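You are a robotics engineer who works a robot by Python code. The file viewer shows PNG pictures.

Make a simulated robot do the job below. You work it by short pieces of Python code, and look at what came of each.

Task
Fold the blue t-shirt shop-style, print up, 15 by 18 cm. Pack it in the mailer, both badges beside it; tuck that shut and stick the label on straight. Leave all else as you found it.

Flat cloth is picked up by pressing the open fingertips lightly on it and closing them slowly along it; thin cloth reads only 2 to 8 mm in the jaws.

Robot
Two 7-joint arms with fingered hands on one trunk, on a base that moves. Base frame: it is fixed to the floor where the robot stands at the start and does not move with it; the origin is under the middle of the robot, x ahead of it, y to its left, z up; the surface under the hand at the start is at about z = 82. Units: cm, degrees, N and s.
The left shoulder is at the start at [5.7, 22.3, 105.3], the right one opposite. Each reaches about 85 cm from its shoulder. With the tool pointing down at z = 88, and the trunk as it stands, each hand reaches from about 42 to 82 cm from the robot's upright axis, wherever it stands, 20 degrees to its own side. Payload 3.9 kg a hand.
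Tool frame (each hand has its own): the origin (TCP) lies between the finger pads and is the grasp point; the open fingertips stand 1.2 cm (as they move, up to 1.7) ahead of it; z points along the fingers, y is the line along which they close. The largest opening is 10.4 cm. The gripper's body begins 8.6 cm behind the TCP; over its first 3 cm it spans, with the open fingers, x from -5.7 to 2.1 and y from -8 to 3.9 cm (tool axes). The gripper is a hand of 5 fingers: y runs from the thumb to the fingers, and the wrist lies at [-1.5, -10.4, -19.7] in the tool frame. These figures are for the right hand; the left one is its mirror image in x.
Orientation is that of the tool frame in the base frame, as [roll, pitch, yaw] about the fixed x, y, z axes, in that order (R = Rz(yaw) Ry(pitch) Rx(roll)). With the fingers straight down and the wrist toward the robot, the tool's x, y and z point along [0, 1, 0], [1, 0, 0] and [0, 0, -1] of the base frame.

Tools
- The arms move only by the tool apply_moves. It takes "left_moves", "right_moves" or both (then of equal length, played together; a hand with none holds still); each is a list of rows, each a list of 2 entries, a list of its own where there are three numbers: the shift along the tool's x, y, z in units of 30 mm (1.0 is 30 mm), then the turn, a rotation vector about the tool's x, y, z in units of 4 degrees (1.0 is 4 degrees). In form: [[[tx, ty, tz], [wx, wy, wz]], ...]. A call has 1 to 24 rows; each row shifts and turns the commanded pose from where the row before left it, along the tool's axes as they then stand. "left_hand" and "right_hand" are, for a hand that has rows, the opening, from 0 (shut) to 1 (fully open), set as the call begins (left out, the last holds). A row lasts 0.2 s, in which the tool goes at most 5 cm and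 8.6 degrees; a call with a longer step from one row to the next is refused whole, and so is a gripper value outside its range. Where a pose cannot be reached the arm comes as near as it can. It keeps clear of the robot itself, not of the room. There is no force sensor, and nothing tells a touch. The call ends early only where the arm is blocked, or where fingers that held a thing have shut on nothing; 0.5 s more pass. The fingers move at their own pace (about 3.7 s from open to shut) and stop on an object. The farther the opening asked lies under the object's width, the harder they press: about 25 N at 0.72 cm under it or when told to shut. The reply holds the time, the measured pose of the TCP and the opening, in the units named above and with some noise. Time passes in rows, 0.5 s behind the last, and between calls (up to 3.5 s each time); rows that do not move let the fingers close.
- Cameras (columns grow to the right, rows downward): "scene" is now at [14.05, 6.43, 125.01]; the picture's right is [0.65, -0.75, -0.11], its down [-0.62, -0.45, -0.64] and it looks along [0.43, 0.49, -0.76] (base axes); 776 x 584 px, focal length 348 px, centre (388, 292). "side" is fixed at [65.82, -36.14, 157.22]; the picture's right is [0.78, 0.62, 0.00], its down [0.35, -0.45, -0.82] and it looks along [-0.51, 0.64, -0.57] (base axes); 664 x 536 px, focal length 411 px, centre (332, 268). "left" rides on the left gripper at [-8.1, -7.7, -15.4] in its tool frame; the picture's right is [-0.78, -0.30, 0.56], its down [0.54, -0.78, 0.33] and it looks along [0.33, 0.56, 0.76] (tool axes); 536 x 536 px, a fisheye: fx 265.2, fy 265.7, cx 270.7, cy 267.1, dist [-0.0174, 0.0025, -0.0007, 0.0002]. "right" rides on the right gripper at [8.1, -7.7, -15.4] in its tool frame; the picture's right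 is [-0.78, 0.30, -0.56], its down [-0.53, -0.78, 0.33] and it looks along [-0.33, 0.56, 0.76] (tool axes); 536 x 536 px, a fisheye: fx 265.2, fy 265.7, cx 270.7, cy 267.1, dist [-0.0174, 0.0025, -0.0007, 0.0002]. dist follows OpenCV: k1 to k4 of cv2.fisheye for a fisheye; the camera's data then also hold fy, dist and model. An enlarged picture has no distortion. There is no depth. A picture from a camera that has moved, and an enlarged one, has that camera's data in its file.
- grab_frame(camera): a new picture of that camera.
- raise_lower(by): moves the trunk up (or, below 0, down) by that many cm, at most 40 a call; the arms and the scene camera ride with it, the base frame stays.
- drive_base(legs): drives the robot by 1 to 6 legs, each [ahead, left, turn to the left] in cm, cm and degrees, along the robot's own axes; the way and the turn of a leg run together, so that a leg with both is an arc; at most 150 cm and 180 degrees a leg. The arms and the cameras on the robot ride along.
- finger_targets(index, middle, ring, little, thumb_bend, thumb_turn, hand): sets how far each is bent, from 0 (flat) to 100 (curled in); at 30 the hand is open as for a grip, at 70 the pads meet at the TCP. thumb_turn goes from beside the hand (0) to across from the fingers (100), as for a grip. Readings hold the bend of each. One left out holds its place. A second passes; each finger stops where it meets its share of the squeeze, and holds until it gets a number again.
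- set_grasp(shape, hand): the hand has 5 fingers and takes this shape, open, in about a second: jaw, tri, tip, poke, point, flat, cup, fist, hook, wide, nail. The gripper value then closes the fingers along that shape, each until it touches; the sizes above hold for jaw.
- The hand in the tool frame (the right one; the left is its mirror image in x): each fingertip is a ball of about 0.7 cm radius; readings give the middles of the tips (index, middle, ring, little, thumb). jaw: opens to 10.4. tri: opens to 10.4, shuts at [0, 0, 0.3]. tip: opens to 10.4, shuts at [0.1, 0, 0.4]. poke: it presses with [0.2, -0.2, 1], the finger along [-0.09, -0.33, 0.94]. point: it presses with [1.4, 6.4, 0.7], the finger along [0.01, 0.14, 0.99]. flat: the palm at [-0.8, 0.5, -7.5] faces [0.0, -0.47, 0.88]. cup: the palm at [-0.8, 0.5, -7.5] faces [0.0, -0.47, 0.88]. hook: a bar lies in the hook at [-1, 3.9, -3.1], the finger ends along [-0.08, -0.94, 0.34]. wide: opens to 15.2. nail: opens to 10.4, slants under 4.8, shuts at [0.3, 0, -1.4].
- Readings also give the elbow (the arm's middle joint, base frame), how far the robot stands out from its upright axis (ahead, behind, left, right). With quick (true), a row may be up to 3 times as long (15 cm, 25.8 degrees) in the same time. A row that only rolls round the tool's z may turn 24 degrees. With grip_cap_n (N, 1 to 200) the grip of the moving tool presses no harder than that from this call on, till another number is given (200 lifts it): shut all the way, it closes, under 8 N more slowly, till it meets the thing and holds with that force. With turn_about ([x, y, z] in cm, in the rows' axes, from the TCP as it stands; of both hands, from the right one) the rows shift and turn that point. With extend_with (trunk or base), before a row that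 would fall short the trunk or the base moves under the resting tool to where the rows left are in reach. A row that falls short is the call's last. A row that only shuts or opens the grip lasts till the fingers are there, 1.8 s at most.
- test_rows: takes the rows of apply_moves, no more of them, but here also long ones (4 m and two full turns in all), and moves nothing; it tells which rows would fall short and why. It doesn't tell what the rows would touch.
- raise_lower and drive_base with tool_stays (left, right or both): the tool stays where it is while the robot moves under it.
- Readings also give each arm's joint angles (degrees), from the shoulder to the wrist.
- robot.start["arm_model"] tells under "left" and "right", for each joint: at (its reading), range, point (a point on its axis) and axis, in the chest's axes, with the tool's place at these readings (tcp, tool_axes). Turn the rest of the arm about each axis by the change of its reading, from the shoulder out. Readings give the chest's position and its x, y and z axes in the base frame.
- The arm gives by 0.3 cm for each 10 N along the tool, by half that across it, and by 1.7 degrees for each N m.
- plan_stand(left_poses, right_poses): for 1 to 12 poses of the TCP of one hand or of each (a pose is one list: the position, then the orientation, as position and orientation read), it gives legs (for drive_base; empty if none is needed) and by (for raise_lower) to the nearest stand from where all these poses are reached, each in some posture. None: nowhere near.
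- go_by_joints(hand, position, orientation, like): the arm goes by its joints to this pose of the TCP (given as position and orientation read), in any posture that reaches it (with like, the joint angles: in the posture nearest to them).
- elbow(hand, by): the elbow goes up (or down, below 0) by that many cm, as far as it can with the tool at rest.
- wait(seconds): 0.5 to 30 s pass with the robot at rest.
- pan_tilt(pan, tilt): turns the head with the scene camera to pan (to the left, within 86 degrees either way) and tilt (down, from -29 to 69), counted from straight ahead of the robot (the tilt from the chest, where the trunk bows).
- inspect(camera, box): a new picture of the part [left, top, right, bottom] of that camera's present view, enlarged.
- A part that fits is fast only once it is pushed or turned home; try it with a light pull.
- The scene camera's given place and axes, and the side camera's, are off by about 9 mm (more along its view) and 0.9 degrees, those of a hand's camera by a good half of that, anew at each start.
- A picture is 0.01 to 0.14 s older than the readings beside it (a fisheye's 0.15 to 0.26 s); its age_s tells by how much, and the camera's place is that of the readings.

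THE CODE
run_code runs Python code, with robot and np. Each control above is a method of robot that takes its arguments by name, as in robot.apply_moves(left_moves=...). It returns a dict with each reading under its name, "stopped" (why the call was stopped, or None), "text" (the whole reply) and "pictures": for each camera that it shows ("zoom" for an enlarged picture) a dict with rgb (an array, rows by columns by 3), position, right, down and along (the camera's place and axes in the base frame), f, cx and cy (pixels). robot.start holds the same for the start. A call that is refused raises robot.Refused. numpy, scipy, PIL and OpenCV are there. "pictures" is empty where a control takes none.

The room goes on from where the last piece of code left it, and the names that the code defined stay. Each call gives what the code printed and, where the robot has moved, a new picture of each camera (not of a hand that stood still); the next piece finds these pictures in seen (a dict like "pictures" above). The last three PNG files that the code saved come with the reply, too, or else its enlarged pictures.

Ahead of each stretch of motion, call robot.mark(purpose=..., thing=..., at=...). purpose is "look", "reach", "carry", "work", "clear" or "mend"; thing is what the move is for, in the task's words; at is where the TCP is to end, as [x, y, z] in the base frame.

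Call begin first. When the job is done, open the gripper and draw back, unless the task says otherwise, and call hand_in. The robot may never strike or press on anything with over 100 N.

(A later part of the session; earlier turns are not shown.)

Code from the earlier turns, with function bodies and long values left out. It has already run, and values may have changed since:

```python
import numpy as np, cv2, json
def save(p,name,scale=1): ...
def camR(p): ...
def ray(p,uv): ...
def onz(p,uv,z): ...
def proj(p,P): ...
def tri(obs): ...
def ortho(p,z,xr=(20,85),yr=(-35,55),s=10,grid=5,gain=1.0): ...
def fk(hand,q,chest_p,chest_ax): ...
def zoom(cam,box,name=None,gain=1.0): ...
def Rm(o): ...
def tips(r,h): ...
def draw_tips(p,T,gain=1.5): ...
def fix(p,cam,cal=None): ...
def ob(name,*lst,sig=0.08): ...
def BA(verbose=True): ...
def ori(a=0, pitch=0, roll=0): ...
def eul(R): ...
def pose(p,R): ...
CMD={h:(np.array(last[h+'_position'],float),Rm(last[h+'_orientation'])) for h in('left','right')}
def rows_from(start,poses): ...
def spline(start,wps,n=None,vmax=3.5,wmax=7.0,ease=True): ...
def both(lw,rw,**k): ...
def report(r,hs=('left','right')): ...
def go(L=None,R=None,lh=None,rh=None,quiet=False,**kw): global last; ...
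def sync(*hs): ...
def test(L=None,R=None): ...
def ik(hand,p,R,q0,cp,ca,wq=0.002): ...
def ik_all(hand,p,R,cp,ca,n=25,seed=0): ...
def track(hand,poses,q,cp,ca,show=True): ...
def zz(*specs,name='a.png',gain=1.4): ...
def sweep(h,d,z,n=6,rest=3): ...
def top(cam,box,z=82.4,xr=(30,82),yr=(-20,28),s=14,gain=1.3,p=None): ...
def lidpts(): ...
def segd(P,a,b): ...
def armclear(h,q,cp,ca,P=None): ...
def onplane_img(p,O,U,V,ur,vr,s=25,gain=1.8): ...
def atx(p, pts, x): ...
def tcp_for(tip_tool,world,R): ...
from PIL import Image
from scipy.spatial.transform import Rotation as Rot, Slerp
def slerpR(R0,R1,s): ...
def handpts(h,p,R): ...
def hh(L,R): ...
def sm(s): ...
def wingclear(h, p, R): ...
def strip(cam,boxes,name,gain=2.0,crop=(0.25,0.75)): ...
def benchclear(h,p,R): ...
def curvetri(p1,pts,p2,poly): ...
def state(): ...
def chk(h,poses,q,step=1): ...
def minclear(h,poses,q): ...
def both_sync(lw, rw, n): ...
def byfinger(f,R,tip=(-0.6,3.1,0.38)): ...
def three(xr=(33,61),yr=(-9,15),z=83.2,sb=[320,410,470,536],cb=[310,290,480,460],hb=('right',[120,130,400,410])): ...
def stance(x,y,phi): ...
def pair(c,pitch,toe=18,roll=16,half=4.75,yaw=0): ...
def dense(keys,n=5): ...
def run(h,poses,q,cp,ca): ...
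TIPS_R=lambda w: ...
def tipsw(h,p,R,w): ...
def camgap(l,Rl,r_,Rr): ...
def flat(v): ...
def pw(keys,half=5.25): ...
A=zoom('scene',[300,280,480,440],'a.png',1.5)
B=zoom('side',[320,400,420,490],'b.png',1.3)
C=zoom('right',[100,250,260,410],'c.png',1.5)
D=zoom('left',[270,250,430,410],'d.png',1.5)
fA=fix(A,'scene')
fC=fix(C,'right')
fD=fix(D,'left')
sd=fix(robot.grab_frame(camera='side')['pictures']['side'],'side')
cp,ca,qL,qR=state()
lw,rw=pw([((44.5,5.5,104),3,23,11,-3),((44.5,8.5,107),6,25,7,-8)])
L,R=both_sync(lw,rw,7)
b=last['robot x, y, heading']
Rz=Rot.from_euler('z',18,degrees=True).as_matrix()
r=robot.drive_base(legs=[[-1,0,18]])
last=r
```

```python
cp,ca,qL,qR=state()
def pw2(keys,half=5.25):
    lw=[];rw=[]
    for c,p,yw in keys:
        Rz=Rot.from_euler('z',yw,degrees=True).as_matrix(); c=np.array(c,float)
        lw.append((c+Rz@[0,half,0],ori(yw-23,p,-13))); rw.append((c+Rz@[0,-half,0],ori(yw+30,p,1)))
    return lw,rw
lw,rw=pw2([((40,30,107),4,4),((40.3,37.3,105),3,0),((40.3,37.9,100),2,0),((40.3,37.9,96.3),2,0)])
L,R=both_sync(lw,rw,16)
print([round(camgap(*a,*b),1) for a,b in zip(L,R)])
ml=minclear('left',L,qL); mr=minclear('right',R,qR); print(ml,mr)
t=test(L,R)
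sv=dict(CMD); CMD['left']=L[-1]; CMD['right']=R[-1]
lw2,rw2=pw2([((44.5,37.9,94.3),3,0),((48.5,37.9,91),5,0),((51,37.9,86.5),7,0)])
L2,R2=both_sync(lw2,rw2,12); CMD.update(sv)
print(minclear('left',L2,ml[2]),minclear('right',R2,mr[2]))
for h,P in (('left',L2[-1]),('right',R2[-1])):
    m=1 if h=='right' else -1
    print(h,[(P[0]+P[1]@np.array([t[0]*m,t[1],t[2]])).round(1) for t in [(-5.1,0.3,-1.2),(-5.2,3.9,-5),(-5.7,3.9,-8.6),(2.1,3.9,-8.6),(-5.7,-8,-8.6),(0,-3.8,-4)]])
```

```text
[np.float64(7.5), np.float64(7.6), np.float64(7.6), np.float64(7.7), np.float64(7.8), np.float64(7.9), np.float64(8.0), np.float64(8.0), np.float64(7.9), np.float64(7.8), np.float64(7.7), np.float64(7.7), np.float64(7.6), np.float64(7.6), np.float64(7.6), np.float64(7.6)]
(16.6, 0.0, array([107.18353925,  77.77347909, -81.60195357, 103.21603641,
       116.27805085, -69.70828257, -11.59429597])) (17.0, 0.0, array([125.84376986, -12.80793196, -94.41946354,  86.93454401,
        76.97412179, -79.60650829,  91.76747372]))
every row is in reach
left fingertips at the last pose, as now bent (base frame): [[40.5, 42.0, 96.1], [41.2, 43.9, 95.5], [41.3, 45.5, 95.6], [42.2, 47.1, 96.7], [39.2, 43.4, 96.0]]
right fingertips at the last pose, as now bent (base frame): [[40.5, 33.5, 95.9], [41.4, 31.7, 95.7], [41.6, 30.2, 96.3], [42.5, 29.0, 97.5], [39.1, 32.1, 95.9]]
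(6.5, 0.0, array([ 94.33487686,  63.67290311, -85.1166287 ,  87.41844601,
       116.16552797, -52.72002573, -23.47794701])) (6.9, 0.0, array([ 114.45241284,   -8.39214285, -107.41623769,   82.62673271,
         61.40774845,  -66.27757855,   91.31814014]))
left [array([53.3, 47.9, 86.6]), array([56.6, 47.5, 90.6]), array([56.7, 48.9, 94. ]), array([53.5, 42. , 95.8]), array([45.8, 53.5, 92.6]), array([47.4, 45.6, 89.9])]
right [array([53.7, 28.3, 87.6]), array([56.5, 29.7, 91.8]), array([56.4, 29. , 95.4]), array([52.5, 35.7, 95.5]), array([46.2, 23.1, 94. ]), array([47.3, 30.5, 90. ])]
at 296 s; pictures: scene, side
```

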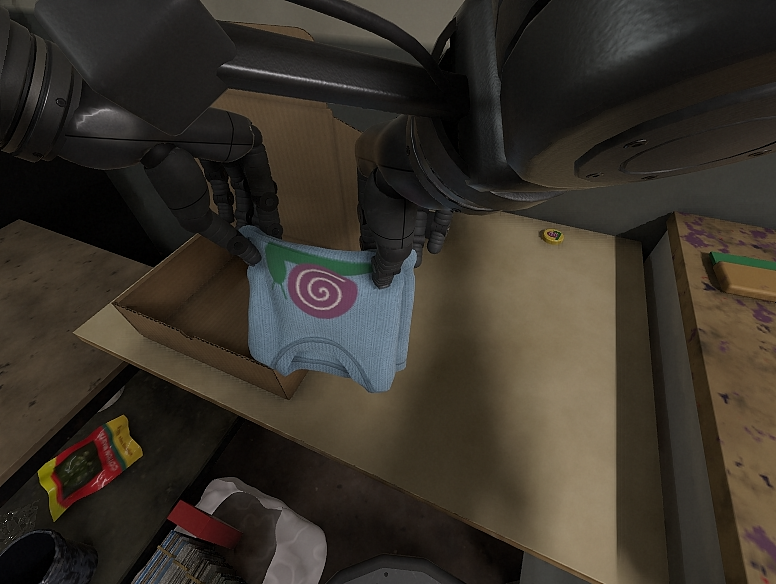

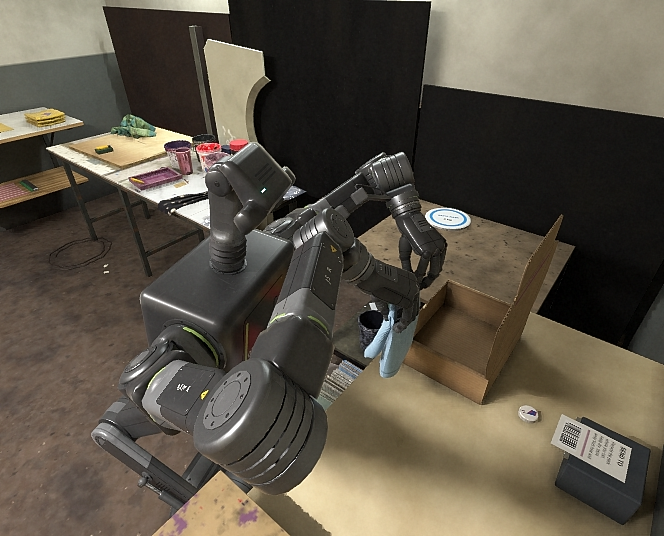

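```python
r=go(L,R)
zz(('side',[380,250,540,410]),('scene',[90,180,400,420]),name='a.png',gain=1.6)
zz(('left',[170,220,450,500]),('right',[90,220,370,500]),name='b.png',gain=1.7)
```

```text
t 303.5 stopped: None
  left [40.23 43.18 96.25] err [-0.07  0.03 -0.05] [ 0.  -0.2 -0. ] open 0.0 bend [66.0, 70.0, 72.0, 72.0, 68.0, 100.0] elbow [3.2, 55.3, 106.6] q [105.6, 77.6, -79.3, 104.0, 115.3, -70.0, -10.4]
     tips [[40.56, 42.14, 95.95], [41.16, 44.0, 95.39], [41.26, 45.62, 95.56], [42.16, 47.23, 96.57], [39.2, 43.38, 95.94]]
  right [40.25 32.73 96.37] err [-0.05  0.08  0.07] [0.2 0.  0.1] open 0.0 bend [66.0, 70.0, 72.0, 72.0, 69.0, 100.0] elbow [43.0, -2.8, 118.6] q [124.6, -11.8, -92.8, 88.2, 75.3, -81.1, 91.9]
     tips [[40.42, 33.53, 95.89], [41.39, 31.75, 95.78], [41.66, 30.29, 96.24], [42.58, 28.98, 97.45], [39.12, 32.16, 95.92]]
at 305 s; pictures: scene, right, left, side, a.png, b.png
```

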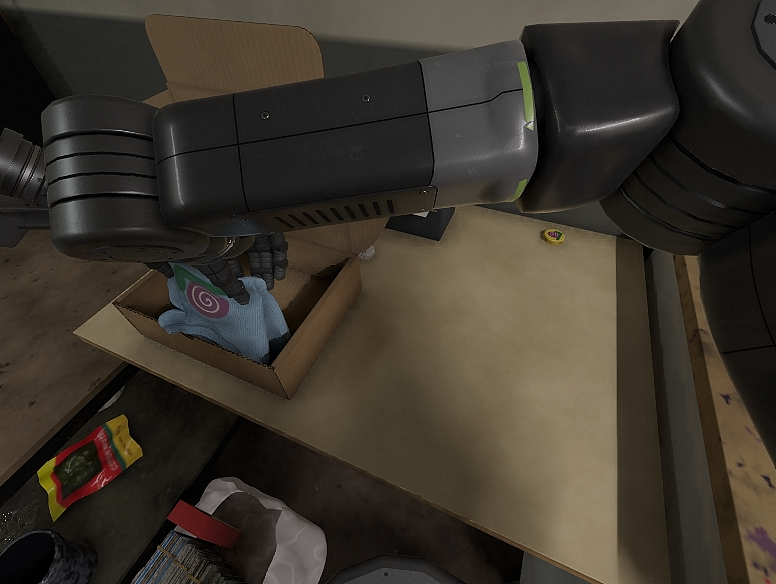

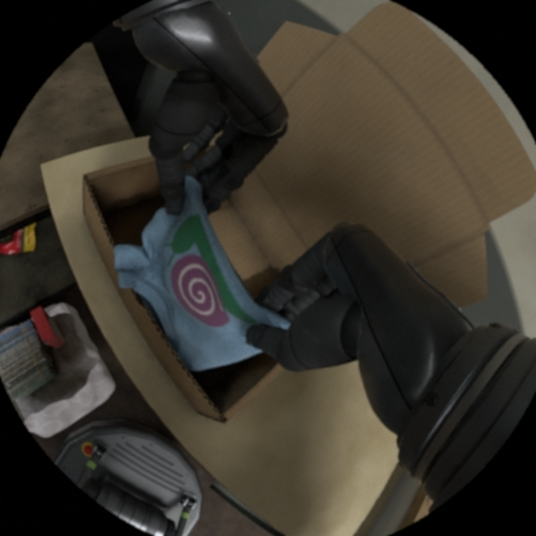

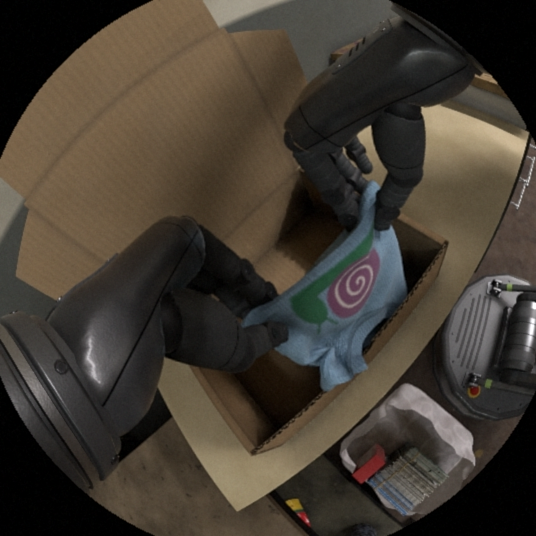

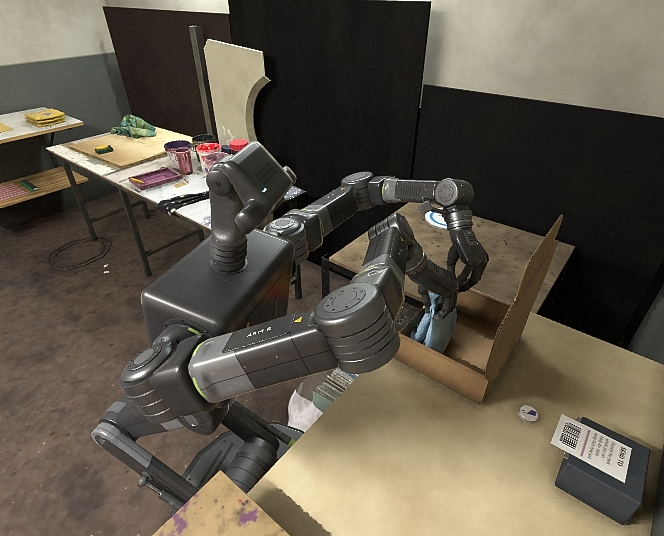

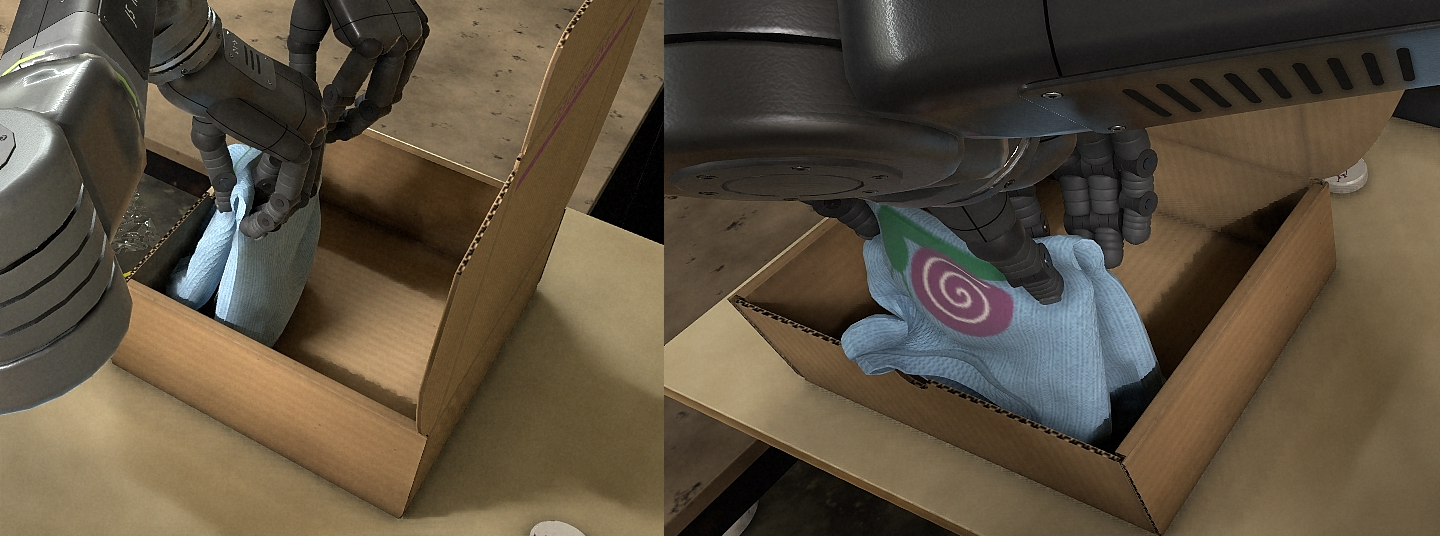

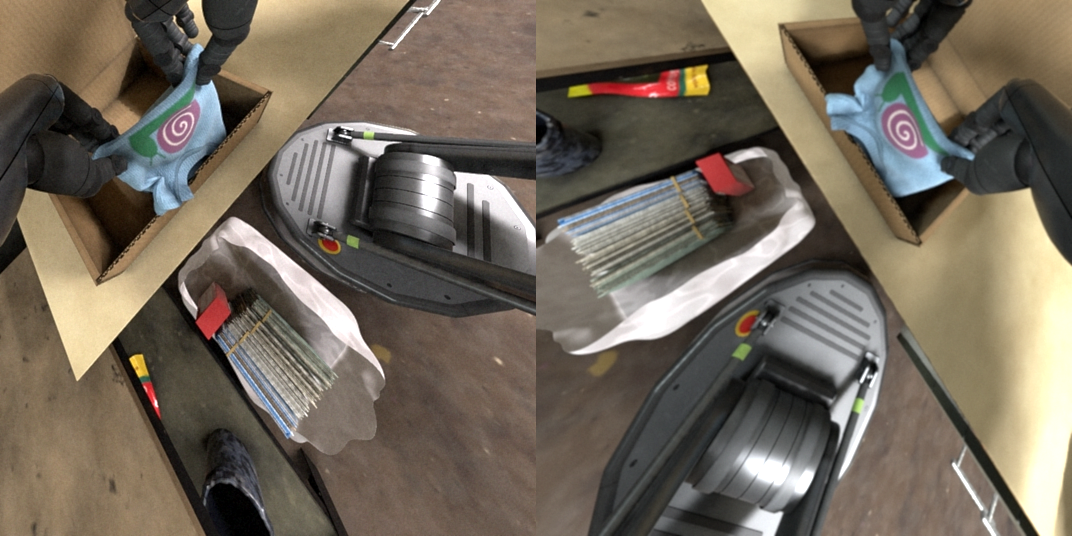

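```python
cp,ca,qL,qR=state()
lw,rw=pw2([((44,37.9,94.8),3,0),((47.7,37.9,92.8),5,0),((50.1,37.9,90.0),7,0)])
L,R=both_sync(lw,rw,11)
r=go(L,R)
zz(('side',[380,250,540,410]),('scene',[90,180,400,420]),name='a.png',gain=1.6)
zz(('left',[170,200,450,480]),('right',[90,200,370,480]),name='b.png',gain=1.7)
```

```text
t 308.9 stopped: None
  left [50.12 43.1  89.98] err [ 0.02 -0.05 -0.02] [-0.   0.2 -0.1] open 0.0 bend [66.0, 69.0, 72.0, 72.0, 68.0, 100.0] elbow [10.5, 54.8, 105.1] q [97.9, 64.9, -83.6, 89.8, 115.2, -56.8, -19.4]
     tips [[50.47, 42.05, 89.75], [51.11, 43.89, 89.16], [51.21, 45.52, 89.28], [52.04, 47.16, 90.3], [49.11, 43.29, 89.59]]
  right [50.06 32.68 90.07] err [-0.04  0.03  0.07] [-0.1  0.   0.2] open 0.0 bend [66.0, 69.0, 72.0, 72.0, 69.0, 100.0] elbow [47.1, -5.0, 110.3] q [108.4, -5.8, -93.8, 84.5, 55.7, -77.9, 84.2]
     tips [[50.26, 33.5, 89.64], [51.24, 31.72, 89.53], [51.48, 30.25, 89.96], [52.32, 28.89, 91.18], [49.04, 32.23, 89.51]]
at 310 s; pictures: scene, right, left, side, a.png, b.png
```

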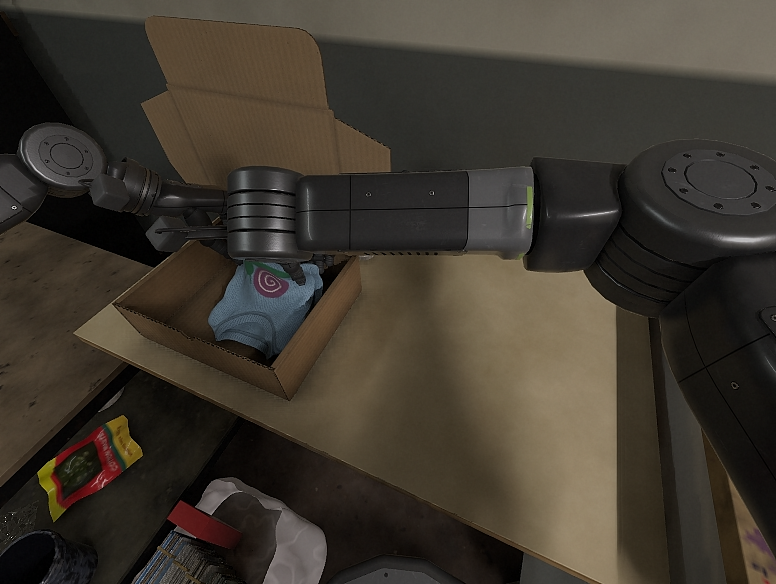

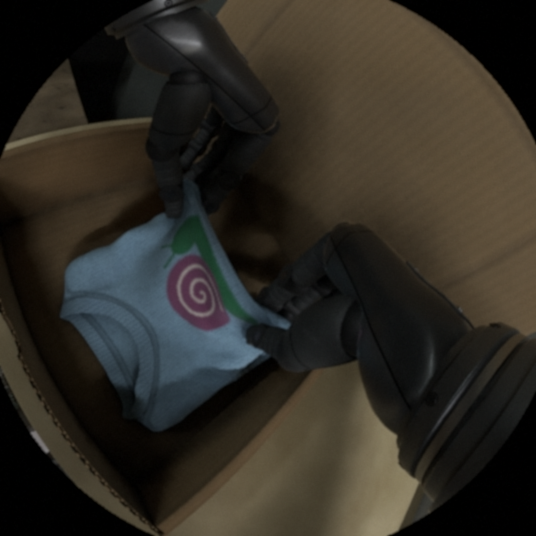

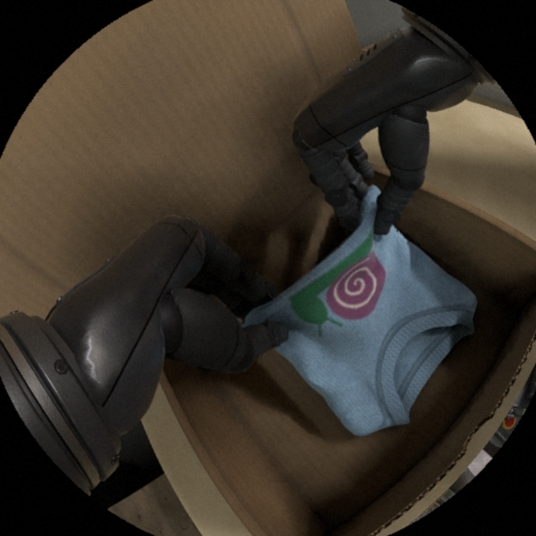

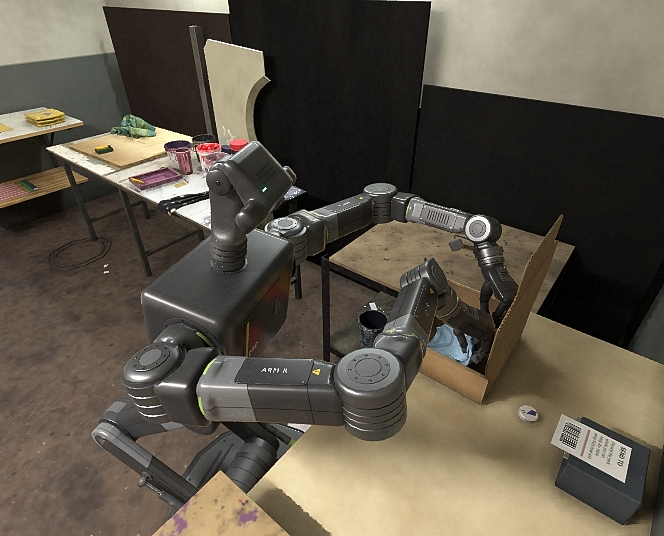

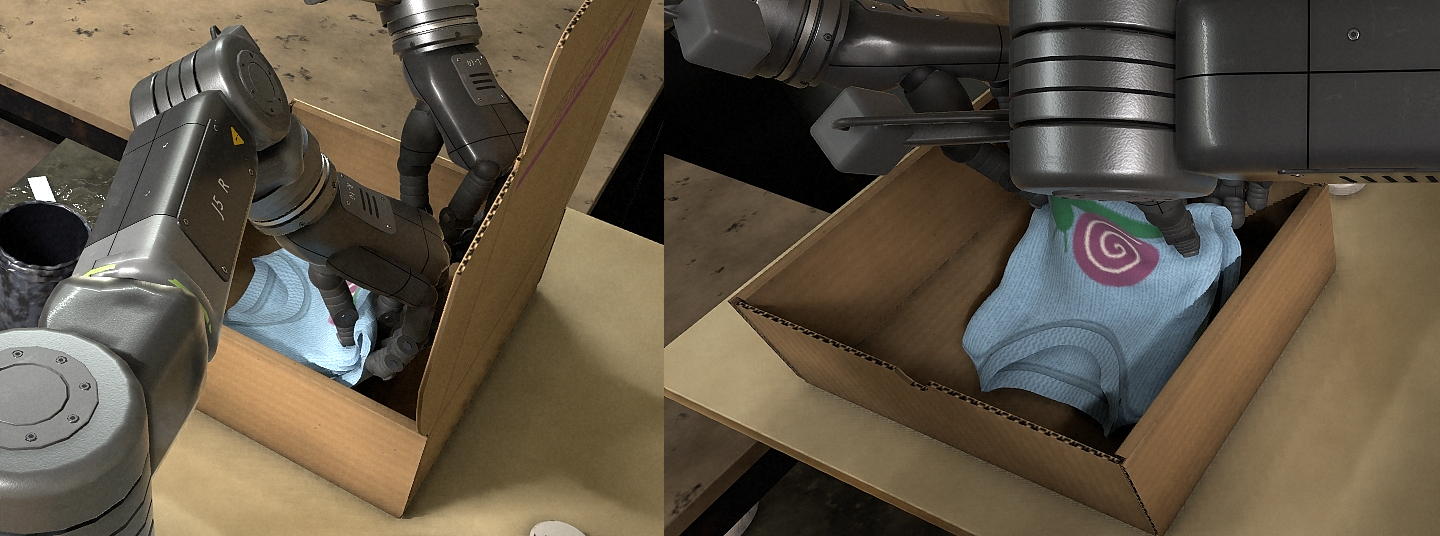

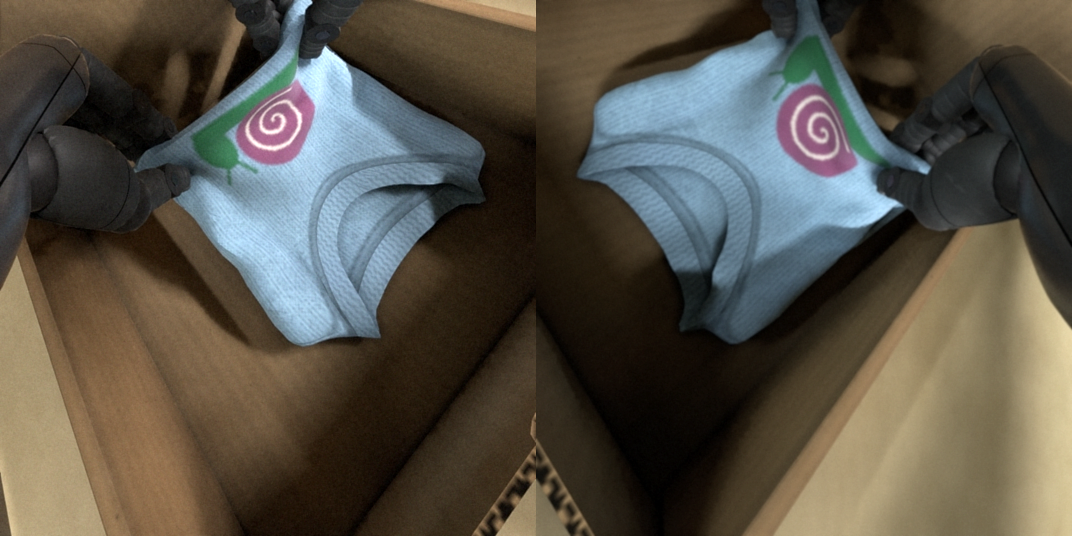

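```python
C=zoom('right',[40,240,240,450],'c.png',2.0); D=zoom('left',[320,260,500,450],'d.png',2.0); A=zoom('scene',[195,250,335,370],'a.png',1.8)
```

```text
at 311 s; pictures: c.png, d.png, a.png
```

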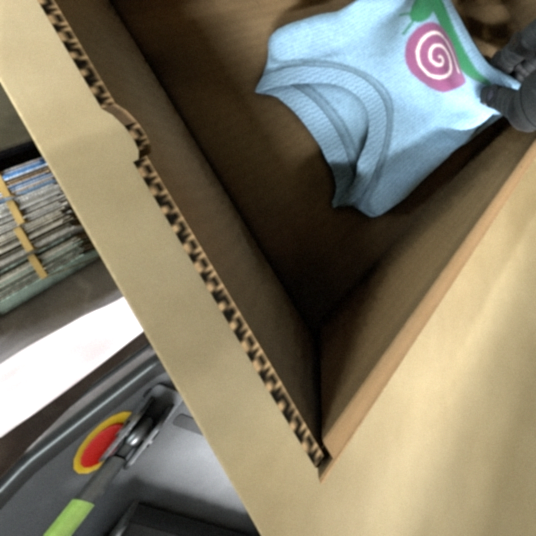

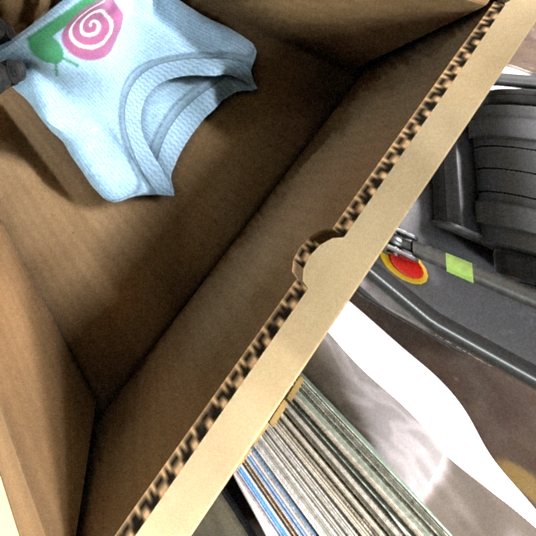

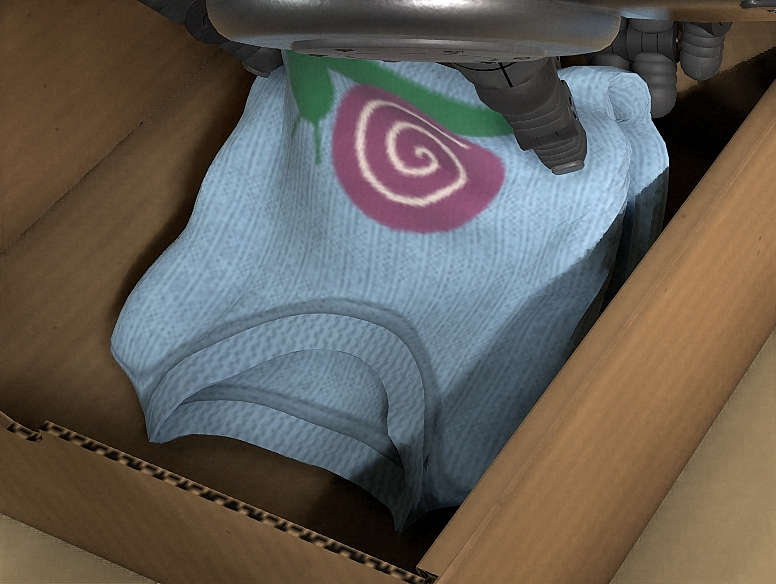

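```python
fA=fix(A,'scene'); fC=fix(C,'right'); fD=fix(D,'left')
print('L tip',tri([(fA,(152,442)),(fC,(256,92)),(fD,(174,195))]))
print('R tip',tri([(fA,(399,532)),(fC,(333,207)),(fD,(256,89))]))
print('L corner',tri([(fC,(275,30)),(fD,(113,201))]))
print('notch L',tri([(fC,(104,103)),(fD,(303,288))]),'notch R',tri([(fC,(140,165)),(fD,(343,234))]))
print('front right inner top',tri([(fC,(322,462)),(fA,(422,572))]))
print('floor corners',onz(fC,(317,338),82.4).round(2),onz(fD,(360,75),82.4).round(2),onz(fD,(97,407),82.4).round(2))
```

```text
L tip (array([38.2 , 41.48, 83.28]), array([0.02, 0.06, 0.04]))
R tip (array([38.38, 32.46, 83.43]), array([0.04, 0.09, 0.05]))
L corner (array([40.36, 44.41, 85.26]), array([0.1, 0.1]))
notch L (array([34.92, 41.06, 90.4 ]), array([0.05, 0.05])) notch R (array([34.8 , 38.65, 90.04]), array([0.03, 0.03]))
front right inner top (array([34.91, 27.02, 90.26]), array([0.08, 0.08]))
floor corners [34.98 27.21 82.4 ] [35.09 27.57 82.4 ] [35.32 52.4  82.4 ]
at 311 s; pictures: none, as the robot has not moved
```

```python
lw,rw=pw2([((50.2,38.2,86.0),7,0)])
L,R=both_sync(lw,rw,5)
r=go(L,R)
(pl,Rl),(pr,Rr)=CMD['left'],CMD['right']
l1=pl-1.0*flat(Rl[:,1])+[0,0,0.3]; r1=pr-1.0*flat(Rr[:,1])+[0,0.4,0.3]
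L,R=both_sync([(l1,Rl)],[(r1,Rr)],5)
sv=dict(CMD); CMD['left']=L[-1]; CMD['right']=R[-1]
L2,R2=both_sync([(l1+[0.2,0.3,4],Rl),(l1+[-1,2,9.5],Rl)],[(r1+[0.2,0,4],Rr),(r1+[-1,-1,9.5],Rr)],8); CMD.update(sv)
robot.mark(purpose='clear',thing='blue t-shirt (let go in the mailer)',at=(r1+[-1,-1,9.5]).round(1).tolist())
r=go(L+L2,R+R2,lh=0.27,rh=0.27)
zz(('side',[380,250,540,410]),('scene',[90,180,400,420]),name='a.png',gain=1.6)
zz(('left',[170,200,450,480]),('right',[90,200,370,480]),name='b.png',gain=1.9)
```

```text
t 312.5 stopped: None
  left [50.16 43.41 85.95] err [-0.04 -0.04 -0.05] [-0.1  0.2 -0. ] open 0.0 bend [66.0, 69.0, 72.0, 72.0, 68.0, 100.0] elbow [10.5, 54.8, 103.8] q [93.3, 64.9, -84.2, 89.3, 115.3, -52.7, -22.8]
     tips [[50.51, 42.36, 85.72], [51.15, 44.2, 85.13], [51.24, 45.83, 85.25], [52.07, 47.47, 86.27], [49.15, 43.6, 85.56]]
  right [50.15 32.98 86.12] err [-0.05  0.03  0.12] [-0.1  0.   0.3] open 0.0 bend [66.0, 69.0, 72.0, 72.0, 69.0, 100.0] elbow [47.4, -4.6, 106.0] q [100.9, -6.2, -92.7, 83.9, 48.2, -78.8, 83.7]
     tips [[50.35, 33.8, 85.69], [51.33, 32.03, 85.58], [51.57, 30.55, 86.01], [52.41, 29.2, 87.23], [49.13, 32.53, 85.56]]
t 316.3 stopped: None
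  left [48.2  45.7  95.84] err [-0.08 -0.14  0.04] [-0.   0.2 -0. ] open 2.88 bend [59.0, 59.0, 59.0, 60.0, 59.0, 100.0] elbow [9.3, 55.0, 106.7] q [104.1, 67.0, -81.2, 87.1, 117.9, -66.0, -19.8]
     tips [[49.95, 44.25, 95.79], [50.61, 45.72, 95.41], [51.31, 47.25, 95.49], [51.99, 48.93, 96.4], [46.16, 46.56, 95.33]]
  right [48.24 31.86 95.88] err [-0.09  0.01  0.08] [-0.2 -0.   0.3] open 2.58 bend [59.0, 59.0, 59.0, 60.0, 60.0, 100.0] elbow [46.9, -5.4, 112.6] q [112.5, -5.3, -87.0, 86.8, 59.5, -84.4, 82.0]
     tips [[49.79, 33.5, 95.75], [50.66, 31.99, 95.73], [51.43, 30.59, 96.05], [52.27, 29.19, 97.28], [46.39, 30.82, 95.39]]
at 316 s; pictures: scene, right, left, side, a.png, b.png
```

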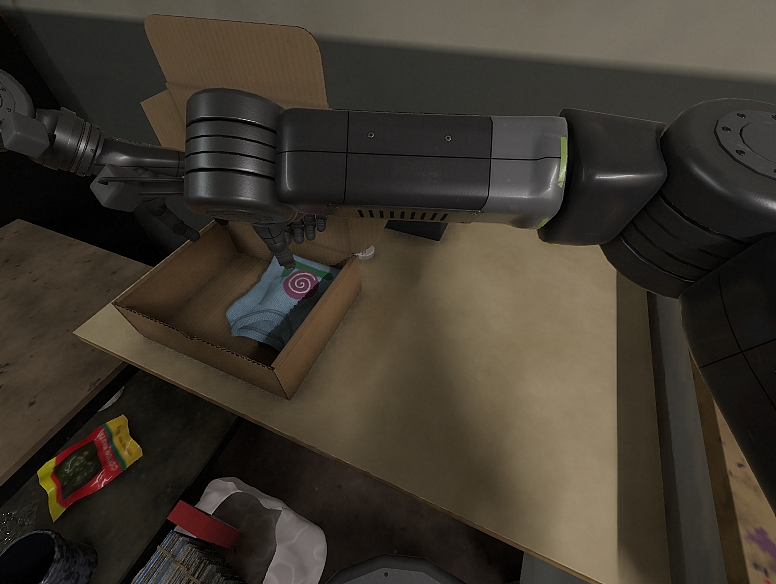

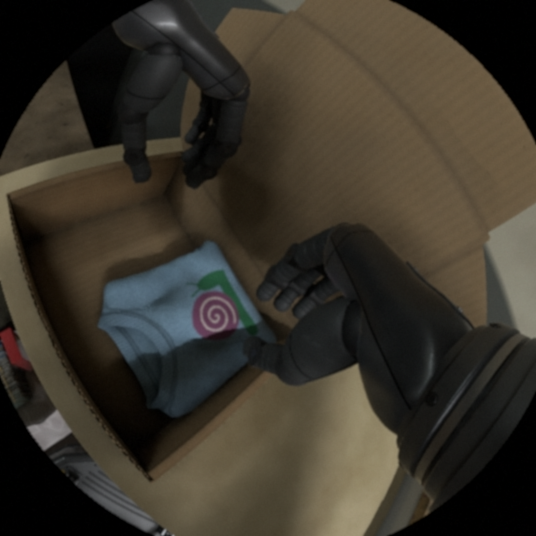

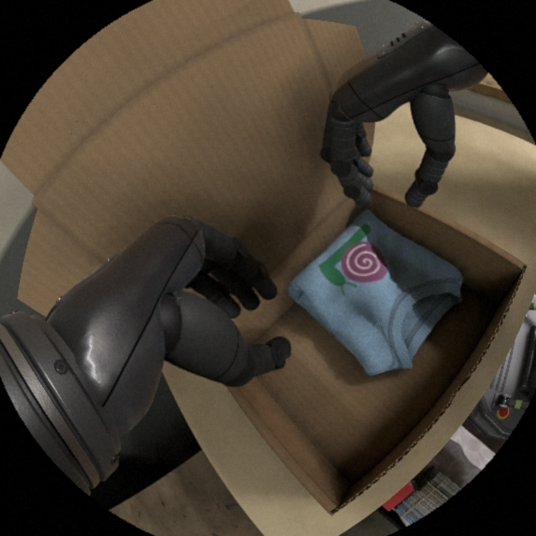

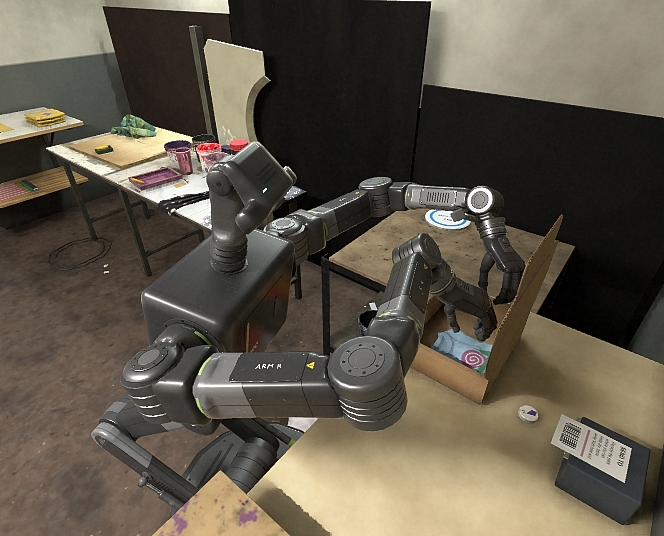

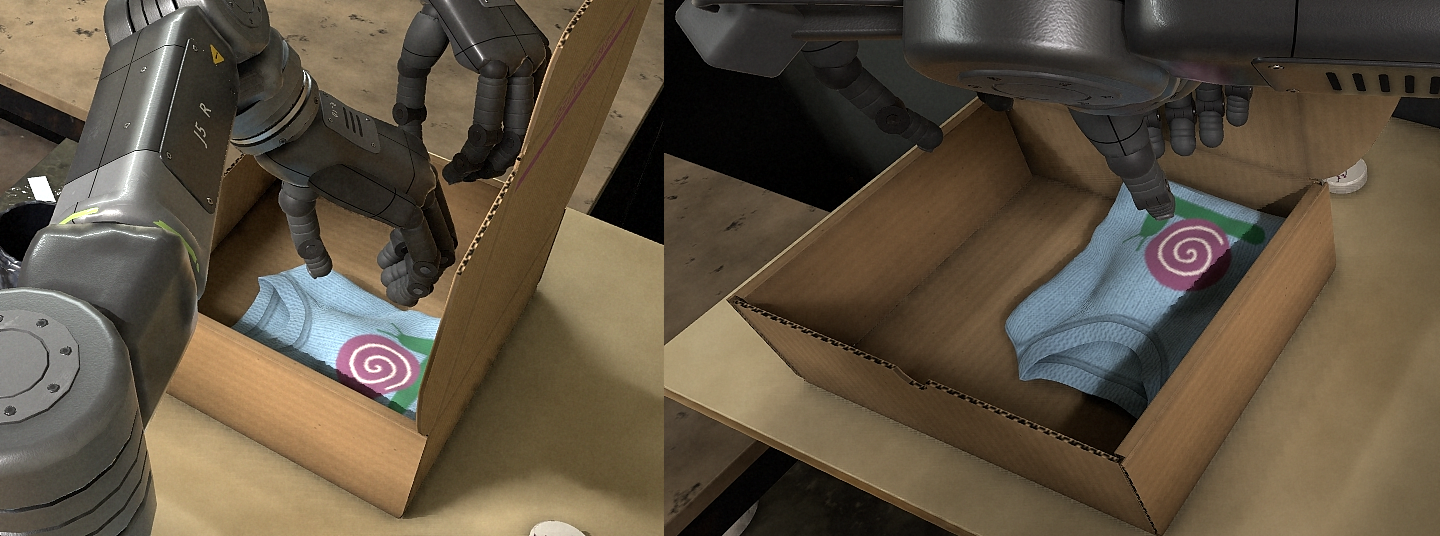

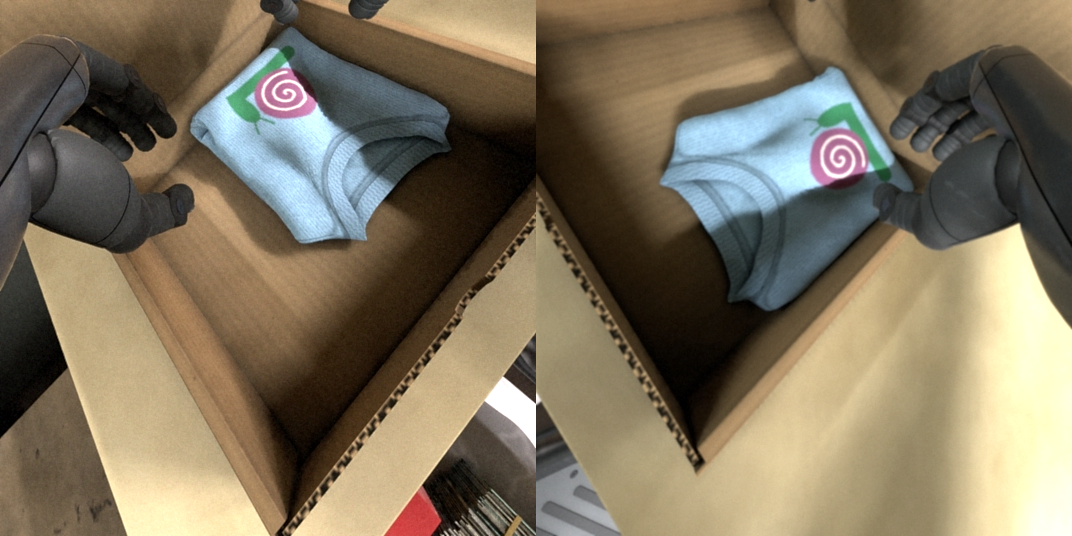

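```python
C=zoom('right',[80,225,290,435],'c.png',2.0); D=zoom('left',[275,195,475,395],'d.png',2.0)
o1=top('right',[80,225,290,435],z=84,xr=(33,58),yr=(26,53),s=24,gain=2.0)
o3=top('left',[275,195,475,395],z=84,xr=(33,58),yr=(26,53),s=24,gain=2.0)
Image.fromarray(np.hstack([o1,o3])).save('t.png')
```

```text
at 316 s; pictures: c.png, d.png, t.png
```

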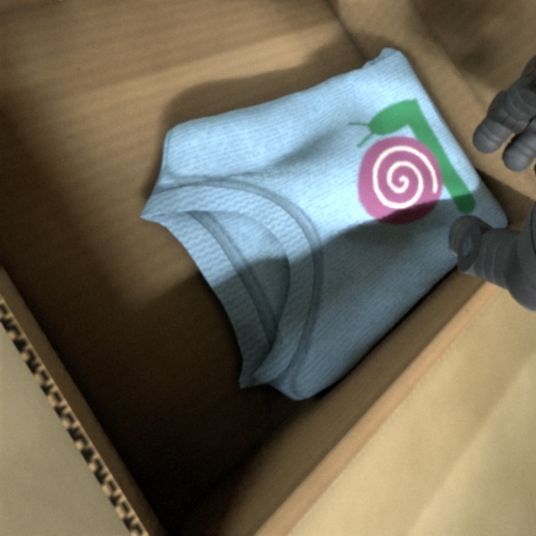

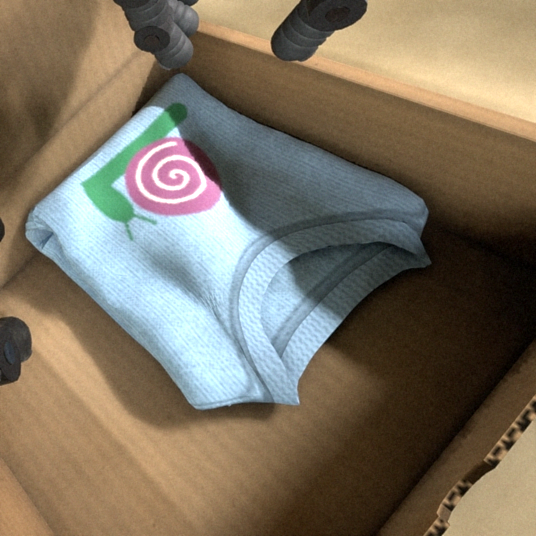

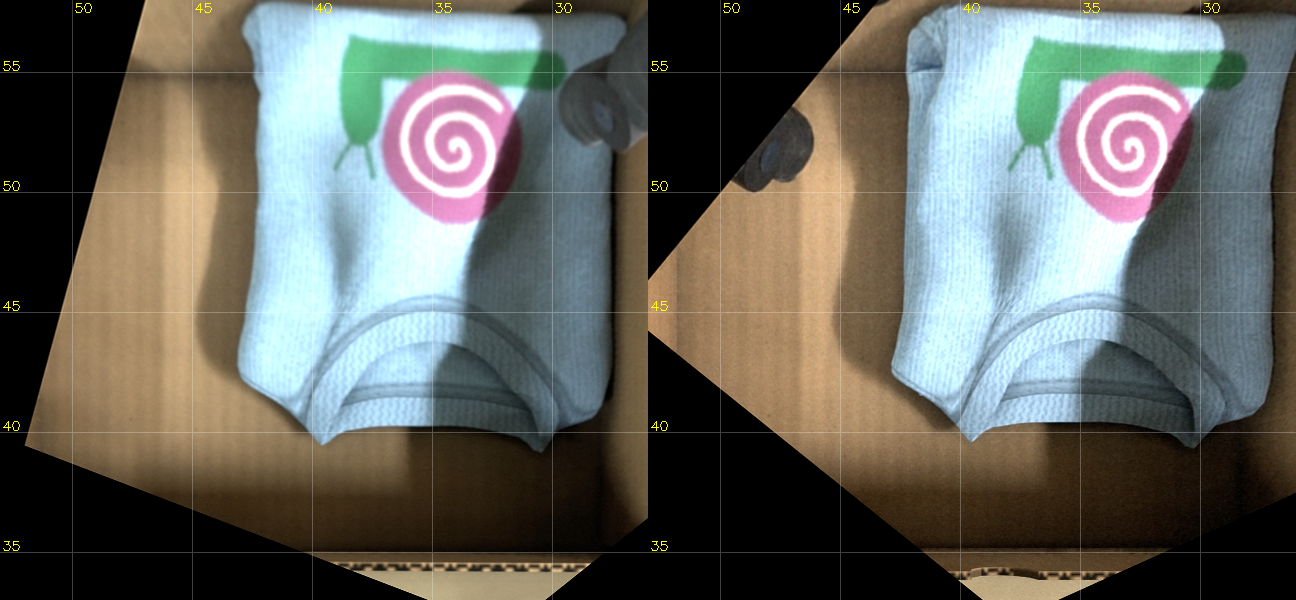

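```python
fC=fix(C,'right'); fD=fix(D,'left')
for nm,c,d in [('snail',(402,180),(175,177)),('L tip',(141,217),(298,404)),('R tip',(241,387),(430,265)),('L shoulder',(168,131),(198,408)),('green corner',(416,99),(81,182)),('green end',(472,208),(184,106)),('antenna',(350,123),(131,240)),('antenna2',(358,146),(155,226)),('fold L',(390,48),(28,218)),('fold R',(509,224),(184,72)),('R shoulder',(303,399),(428,215))]:
    print(nm,tri([(fC,c),(fD,d)]))
E=zoom('left',[280,265,400,385],'d.png',2.2)
A=zoom('scene',[215,235,345,360],'a.png',1.9)
B=zoom('side',[425,320,505,385],'b.png',1.4)
```

```text
snail (array([50.55, 34.06, 86.33]), array([0.03, 0.03]))
L tip (array([39.57, 39.56, 83.93]), array([0.07, 0.07]))
R tip (array([39.25, 30.45, 84.07]), array([0.06, 0.06]))
L shoulder (array([42.28, 42.82, 84.39]), array([0.08, 0.08]))
green corner (array([54.13, 37.86, 87.34]), array([0.09, 0.09]))
green end (array([53.  , 30.13, 87.17]), array([0., 0.]))
antenna (array([49.82, 38.61, 86.27]), array([0.03, 0.03]))
antenna2 (array([49.37, 37.17, 86.33]), array([0.01, 0.01]))
fold L (array([54.78, 41.65, 87.44]), array([0.21, 0.21]))
fold R (array([55.06, 27.63, 86.74]), array([0.01, 0.01]))
R shoulder (array([40.73, 28.18, 84.29]), array([0.12, 0.12]))
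at 316 s; pictures: d.png, a.png, b.png
```

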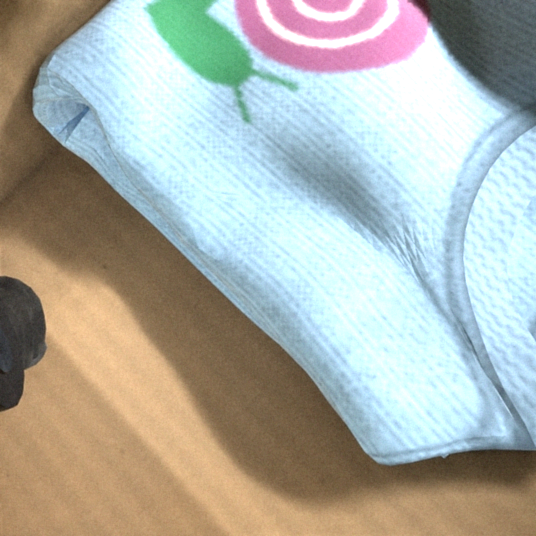

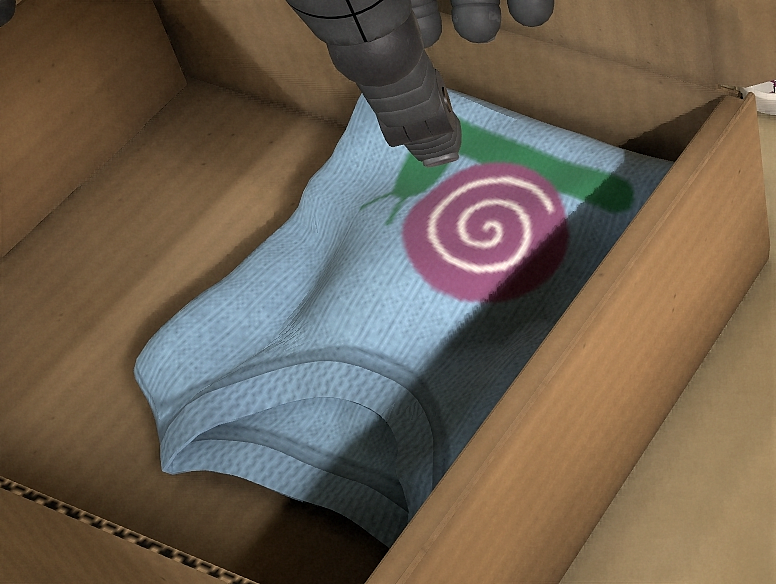

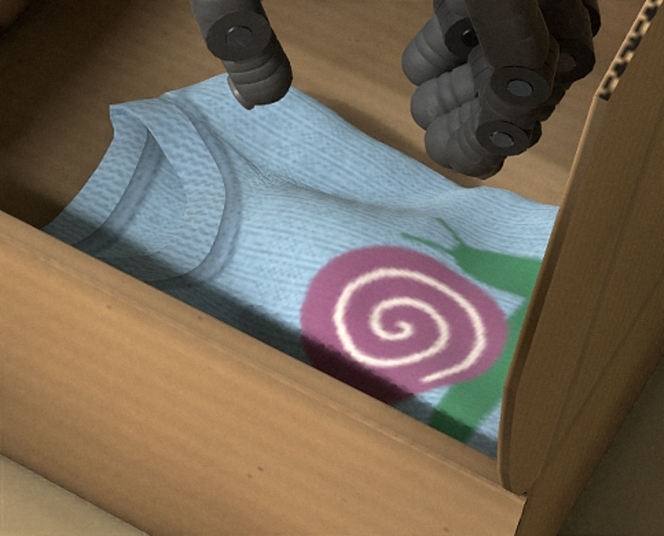

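```python
cp,ca,qL,qR=state()
L=spline(CMD['left'],[(np.array([47,47,94.5]),ori(-55,18,-6)),(np.array([47,46.5,91.5]),ori(-85,32,0))],n=11)
ml=minclear('left',L,qL); print(ml,hh(L,[CMD['right']]*len(L)),[wingclear('left',*x) for x in L])
p,R_=L[-1]; print([(p+R_@np.array(t)).round(1) for t in [(0,-2.2,0.3),(0,-4.5,-4),(0,-6.8,-8.6),(0,-8,-11.6),(-8.6,-8.6,-16.6)]])
t=test(L,None)
```

```text
(8.2, 0.0, array([  89.80812157,   46.53127445,  -71.1019435 ,   40.88372413,
        145.29628512, -109.66046464,  -94.94389672])) [ 7.6  8.9 10.  10.1 10.1 10.  10.1 10.1 10.2 10.2 10.2] [np.float64(2.5), np.float64(2.8), np.float64(3.2), np.float64(3.5), np.float64(3.8), np.float64(3.9), np.float64(3.9), np.float64(4.0), np.float64(4.0), np.float64(4.1), np.float64(3.9)]
[array([46.9, 48.2, 90.1]), array([46.5, 52.4, 92.5]), array([46.1, 56.8, 95.2]), array([45.9, 59.4, 97.1]), array([ 37. ,  61.8, 101. ])]
every row is in reach
left fingertips at the last pose, as now bent (base frame): [[46.5, 44.4, 92.3], [48.2, 44.5, 92.3], [49.8, 44.8, 92.7], [51.3, 45.5, 93.8], [46.8, 48.1, 90.1]]
at 316 s; pictures: scene, side
```

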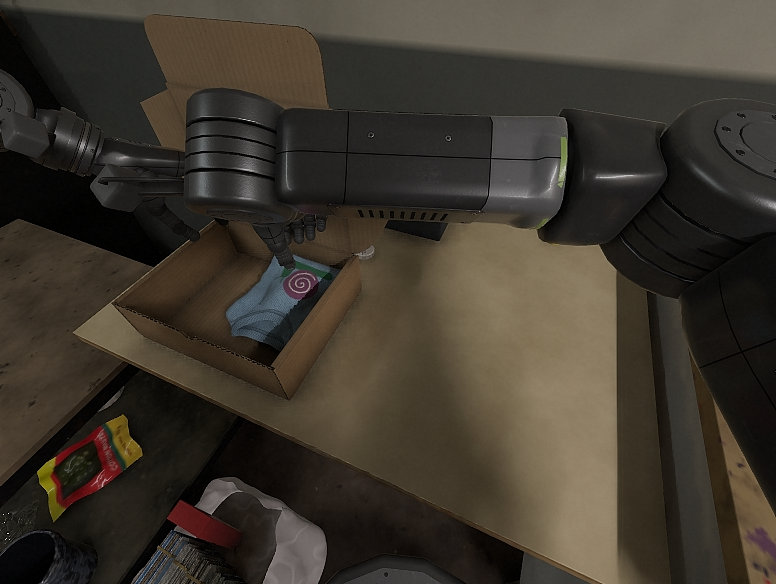

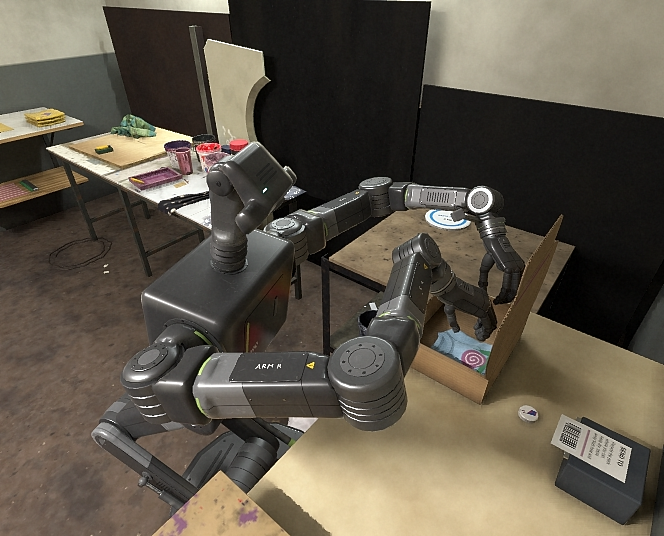

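```python
L=spline(CMD['left'],[(np.array([47.3,46.5,94.5]),ori(-52,16,-6)),(np.array([47.5,46.3,91.8]),ori(-78,29,0))],n=10)
robot.mark(purpose='reach',thing='blue t-shirt (its free side, to draw it off the walls)',at=[47.5,46.3,91.8])
r=go(L,None)
```

```text
t 318.7 stopped: None
  left [47.45 46.23 91.82] err [-0.05 -0.07  0.02] [-0.4 -0.2 -0.2] open 2.88 bend [59.0, 59.0, 59.0, 60.0, 59.0, 100.0] elbow [17.1, 52.7, 102.0] q [89.2, 52.4, -70.8, 52.5, 145.0, -98.9, -88.7]
     tips [[47.33, 44.07, 92.48], [48.94, 44.41, 92.48], [50.49, 44.91, 92.9], [51.9, 45.78, 94.07], [47.12, 48.05, 90.5]]
at 319 s; pictures: scene, left, side
```

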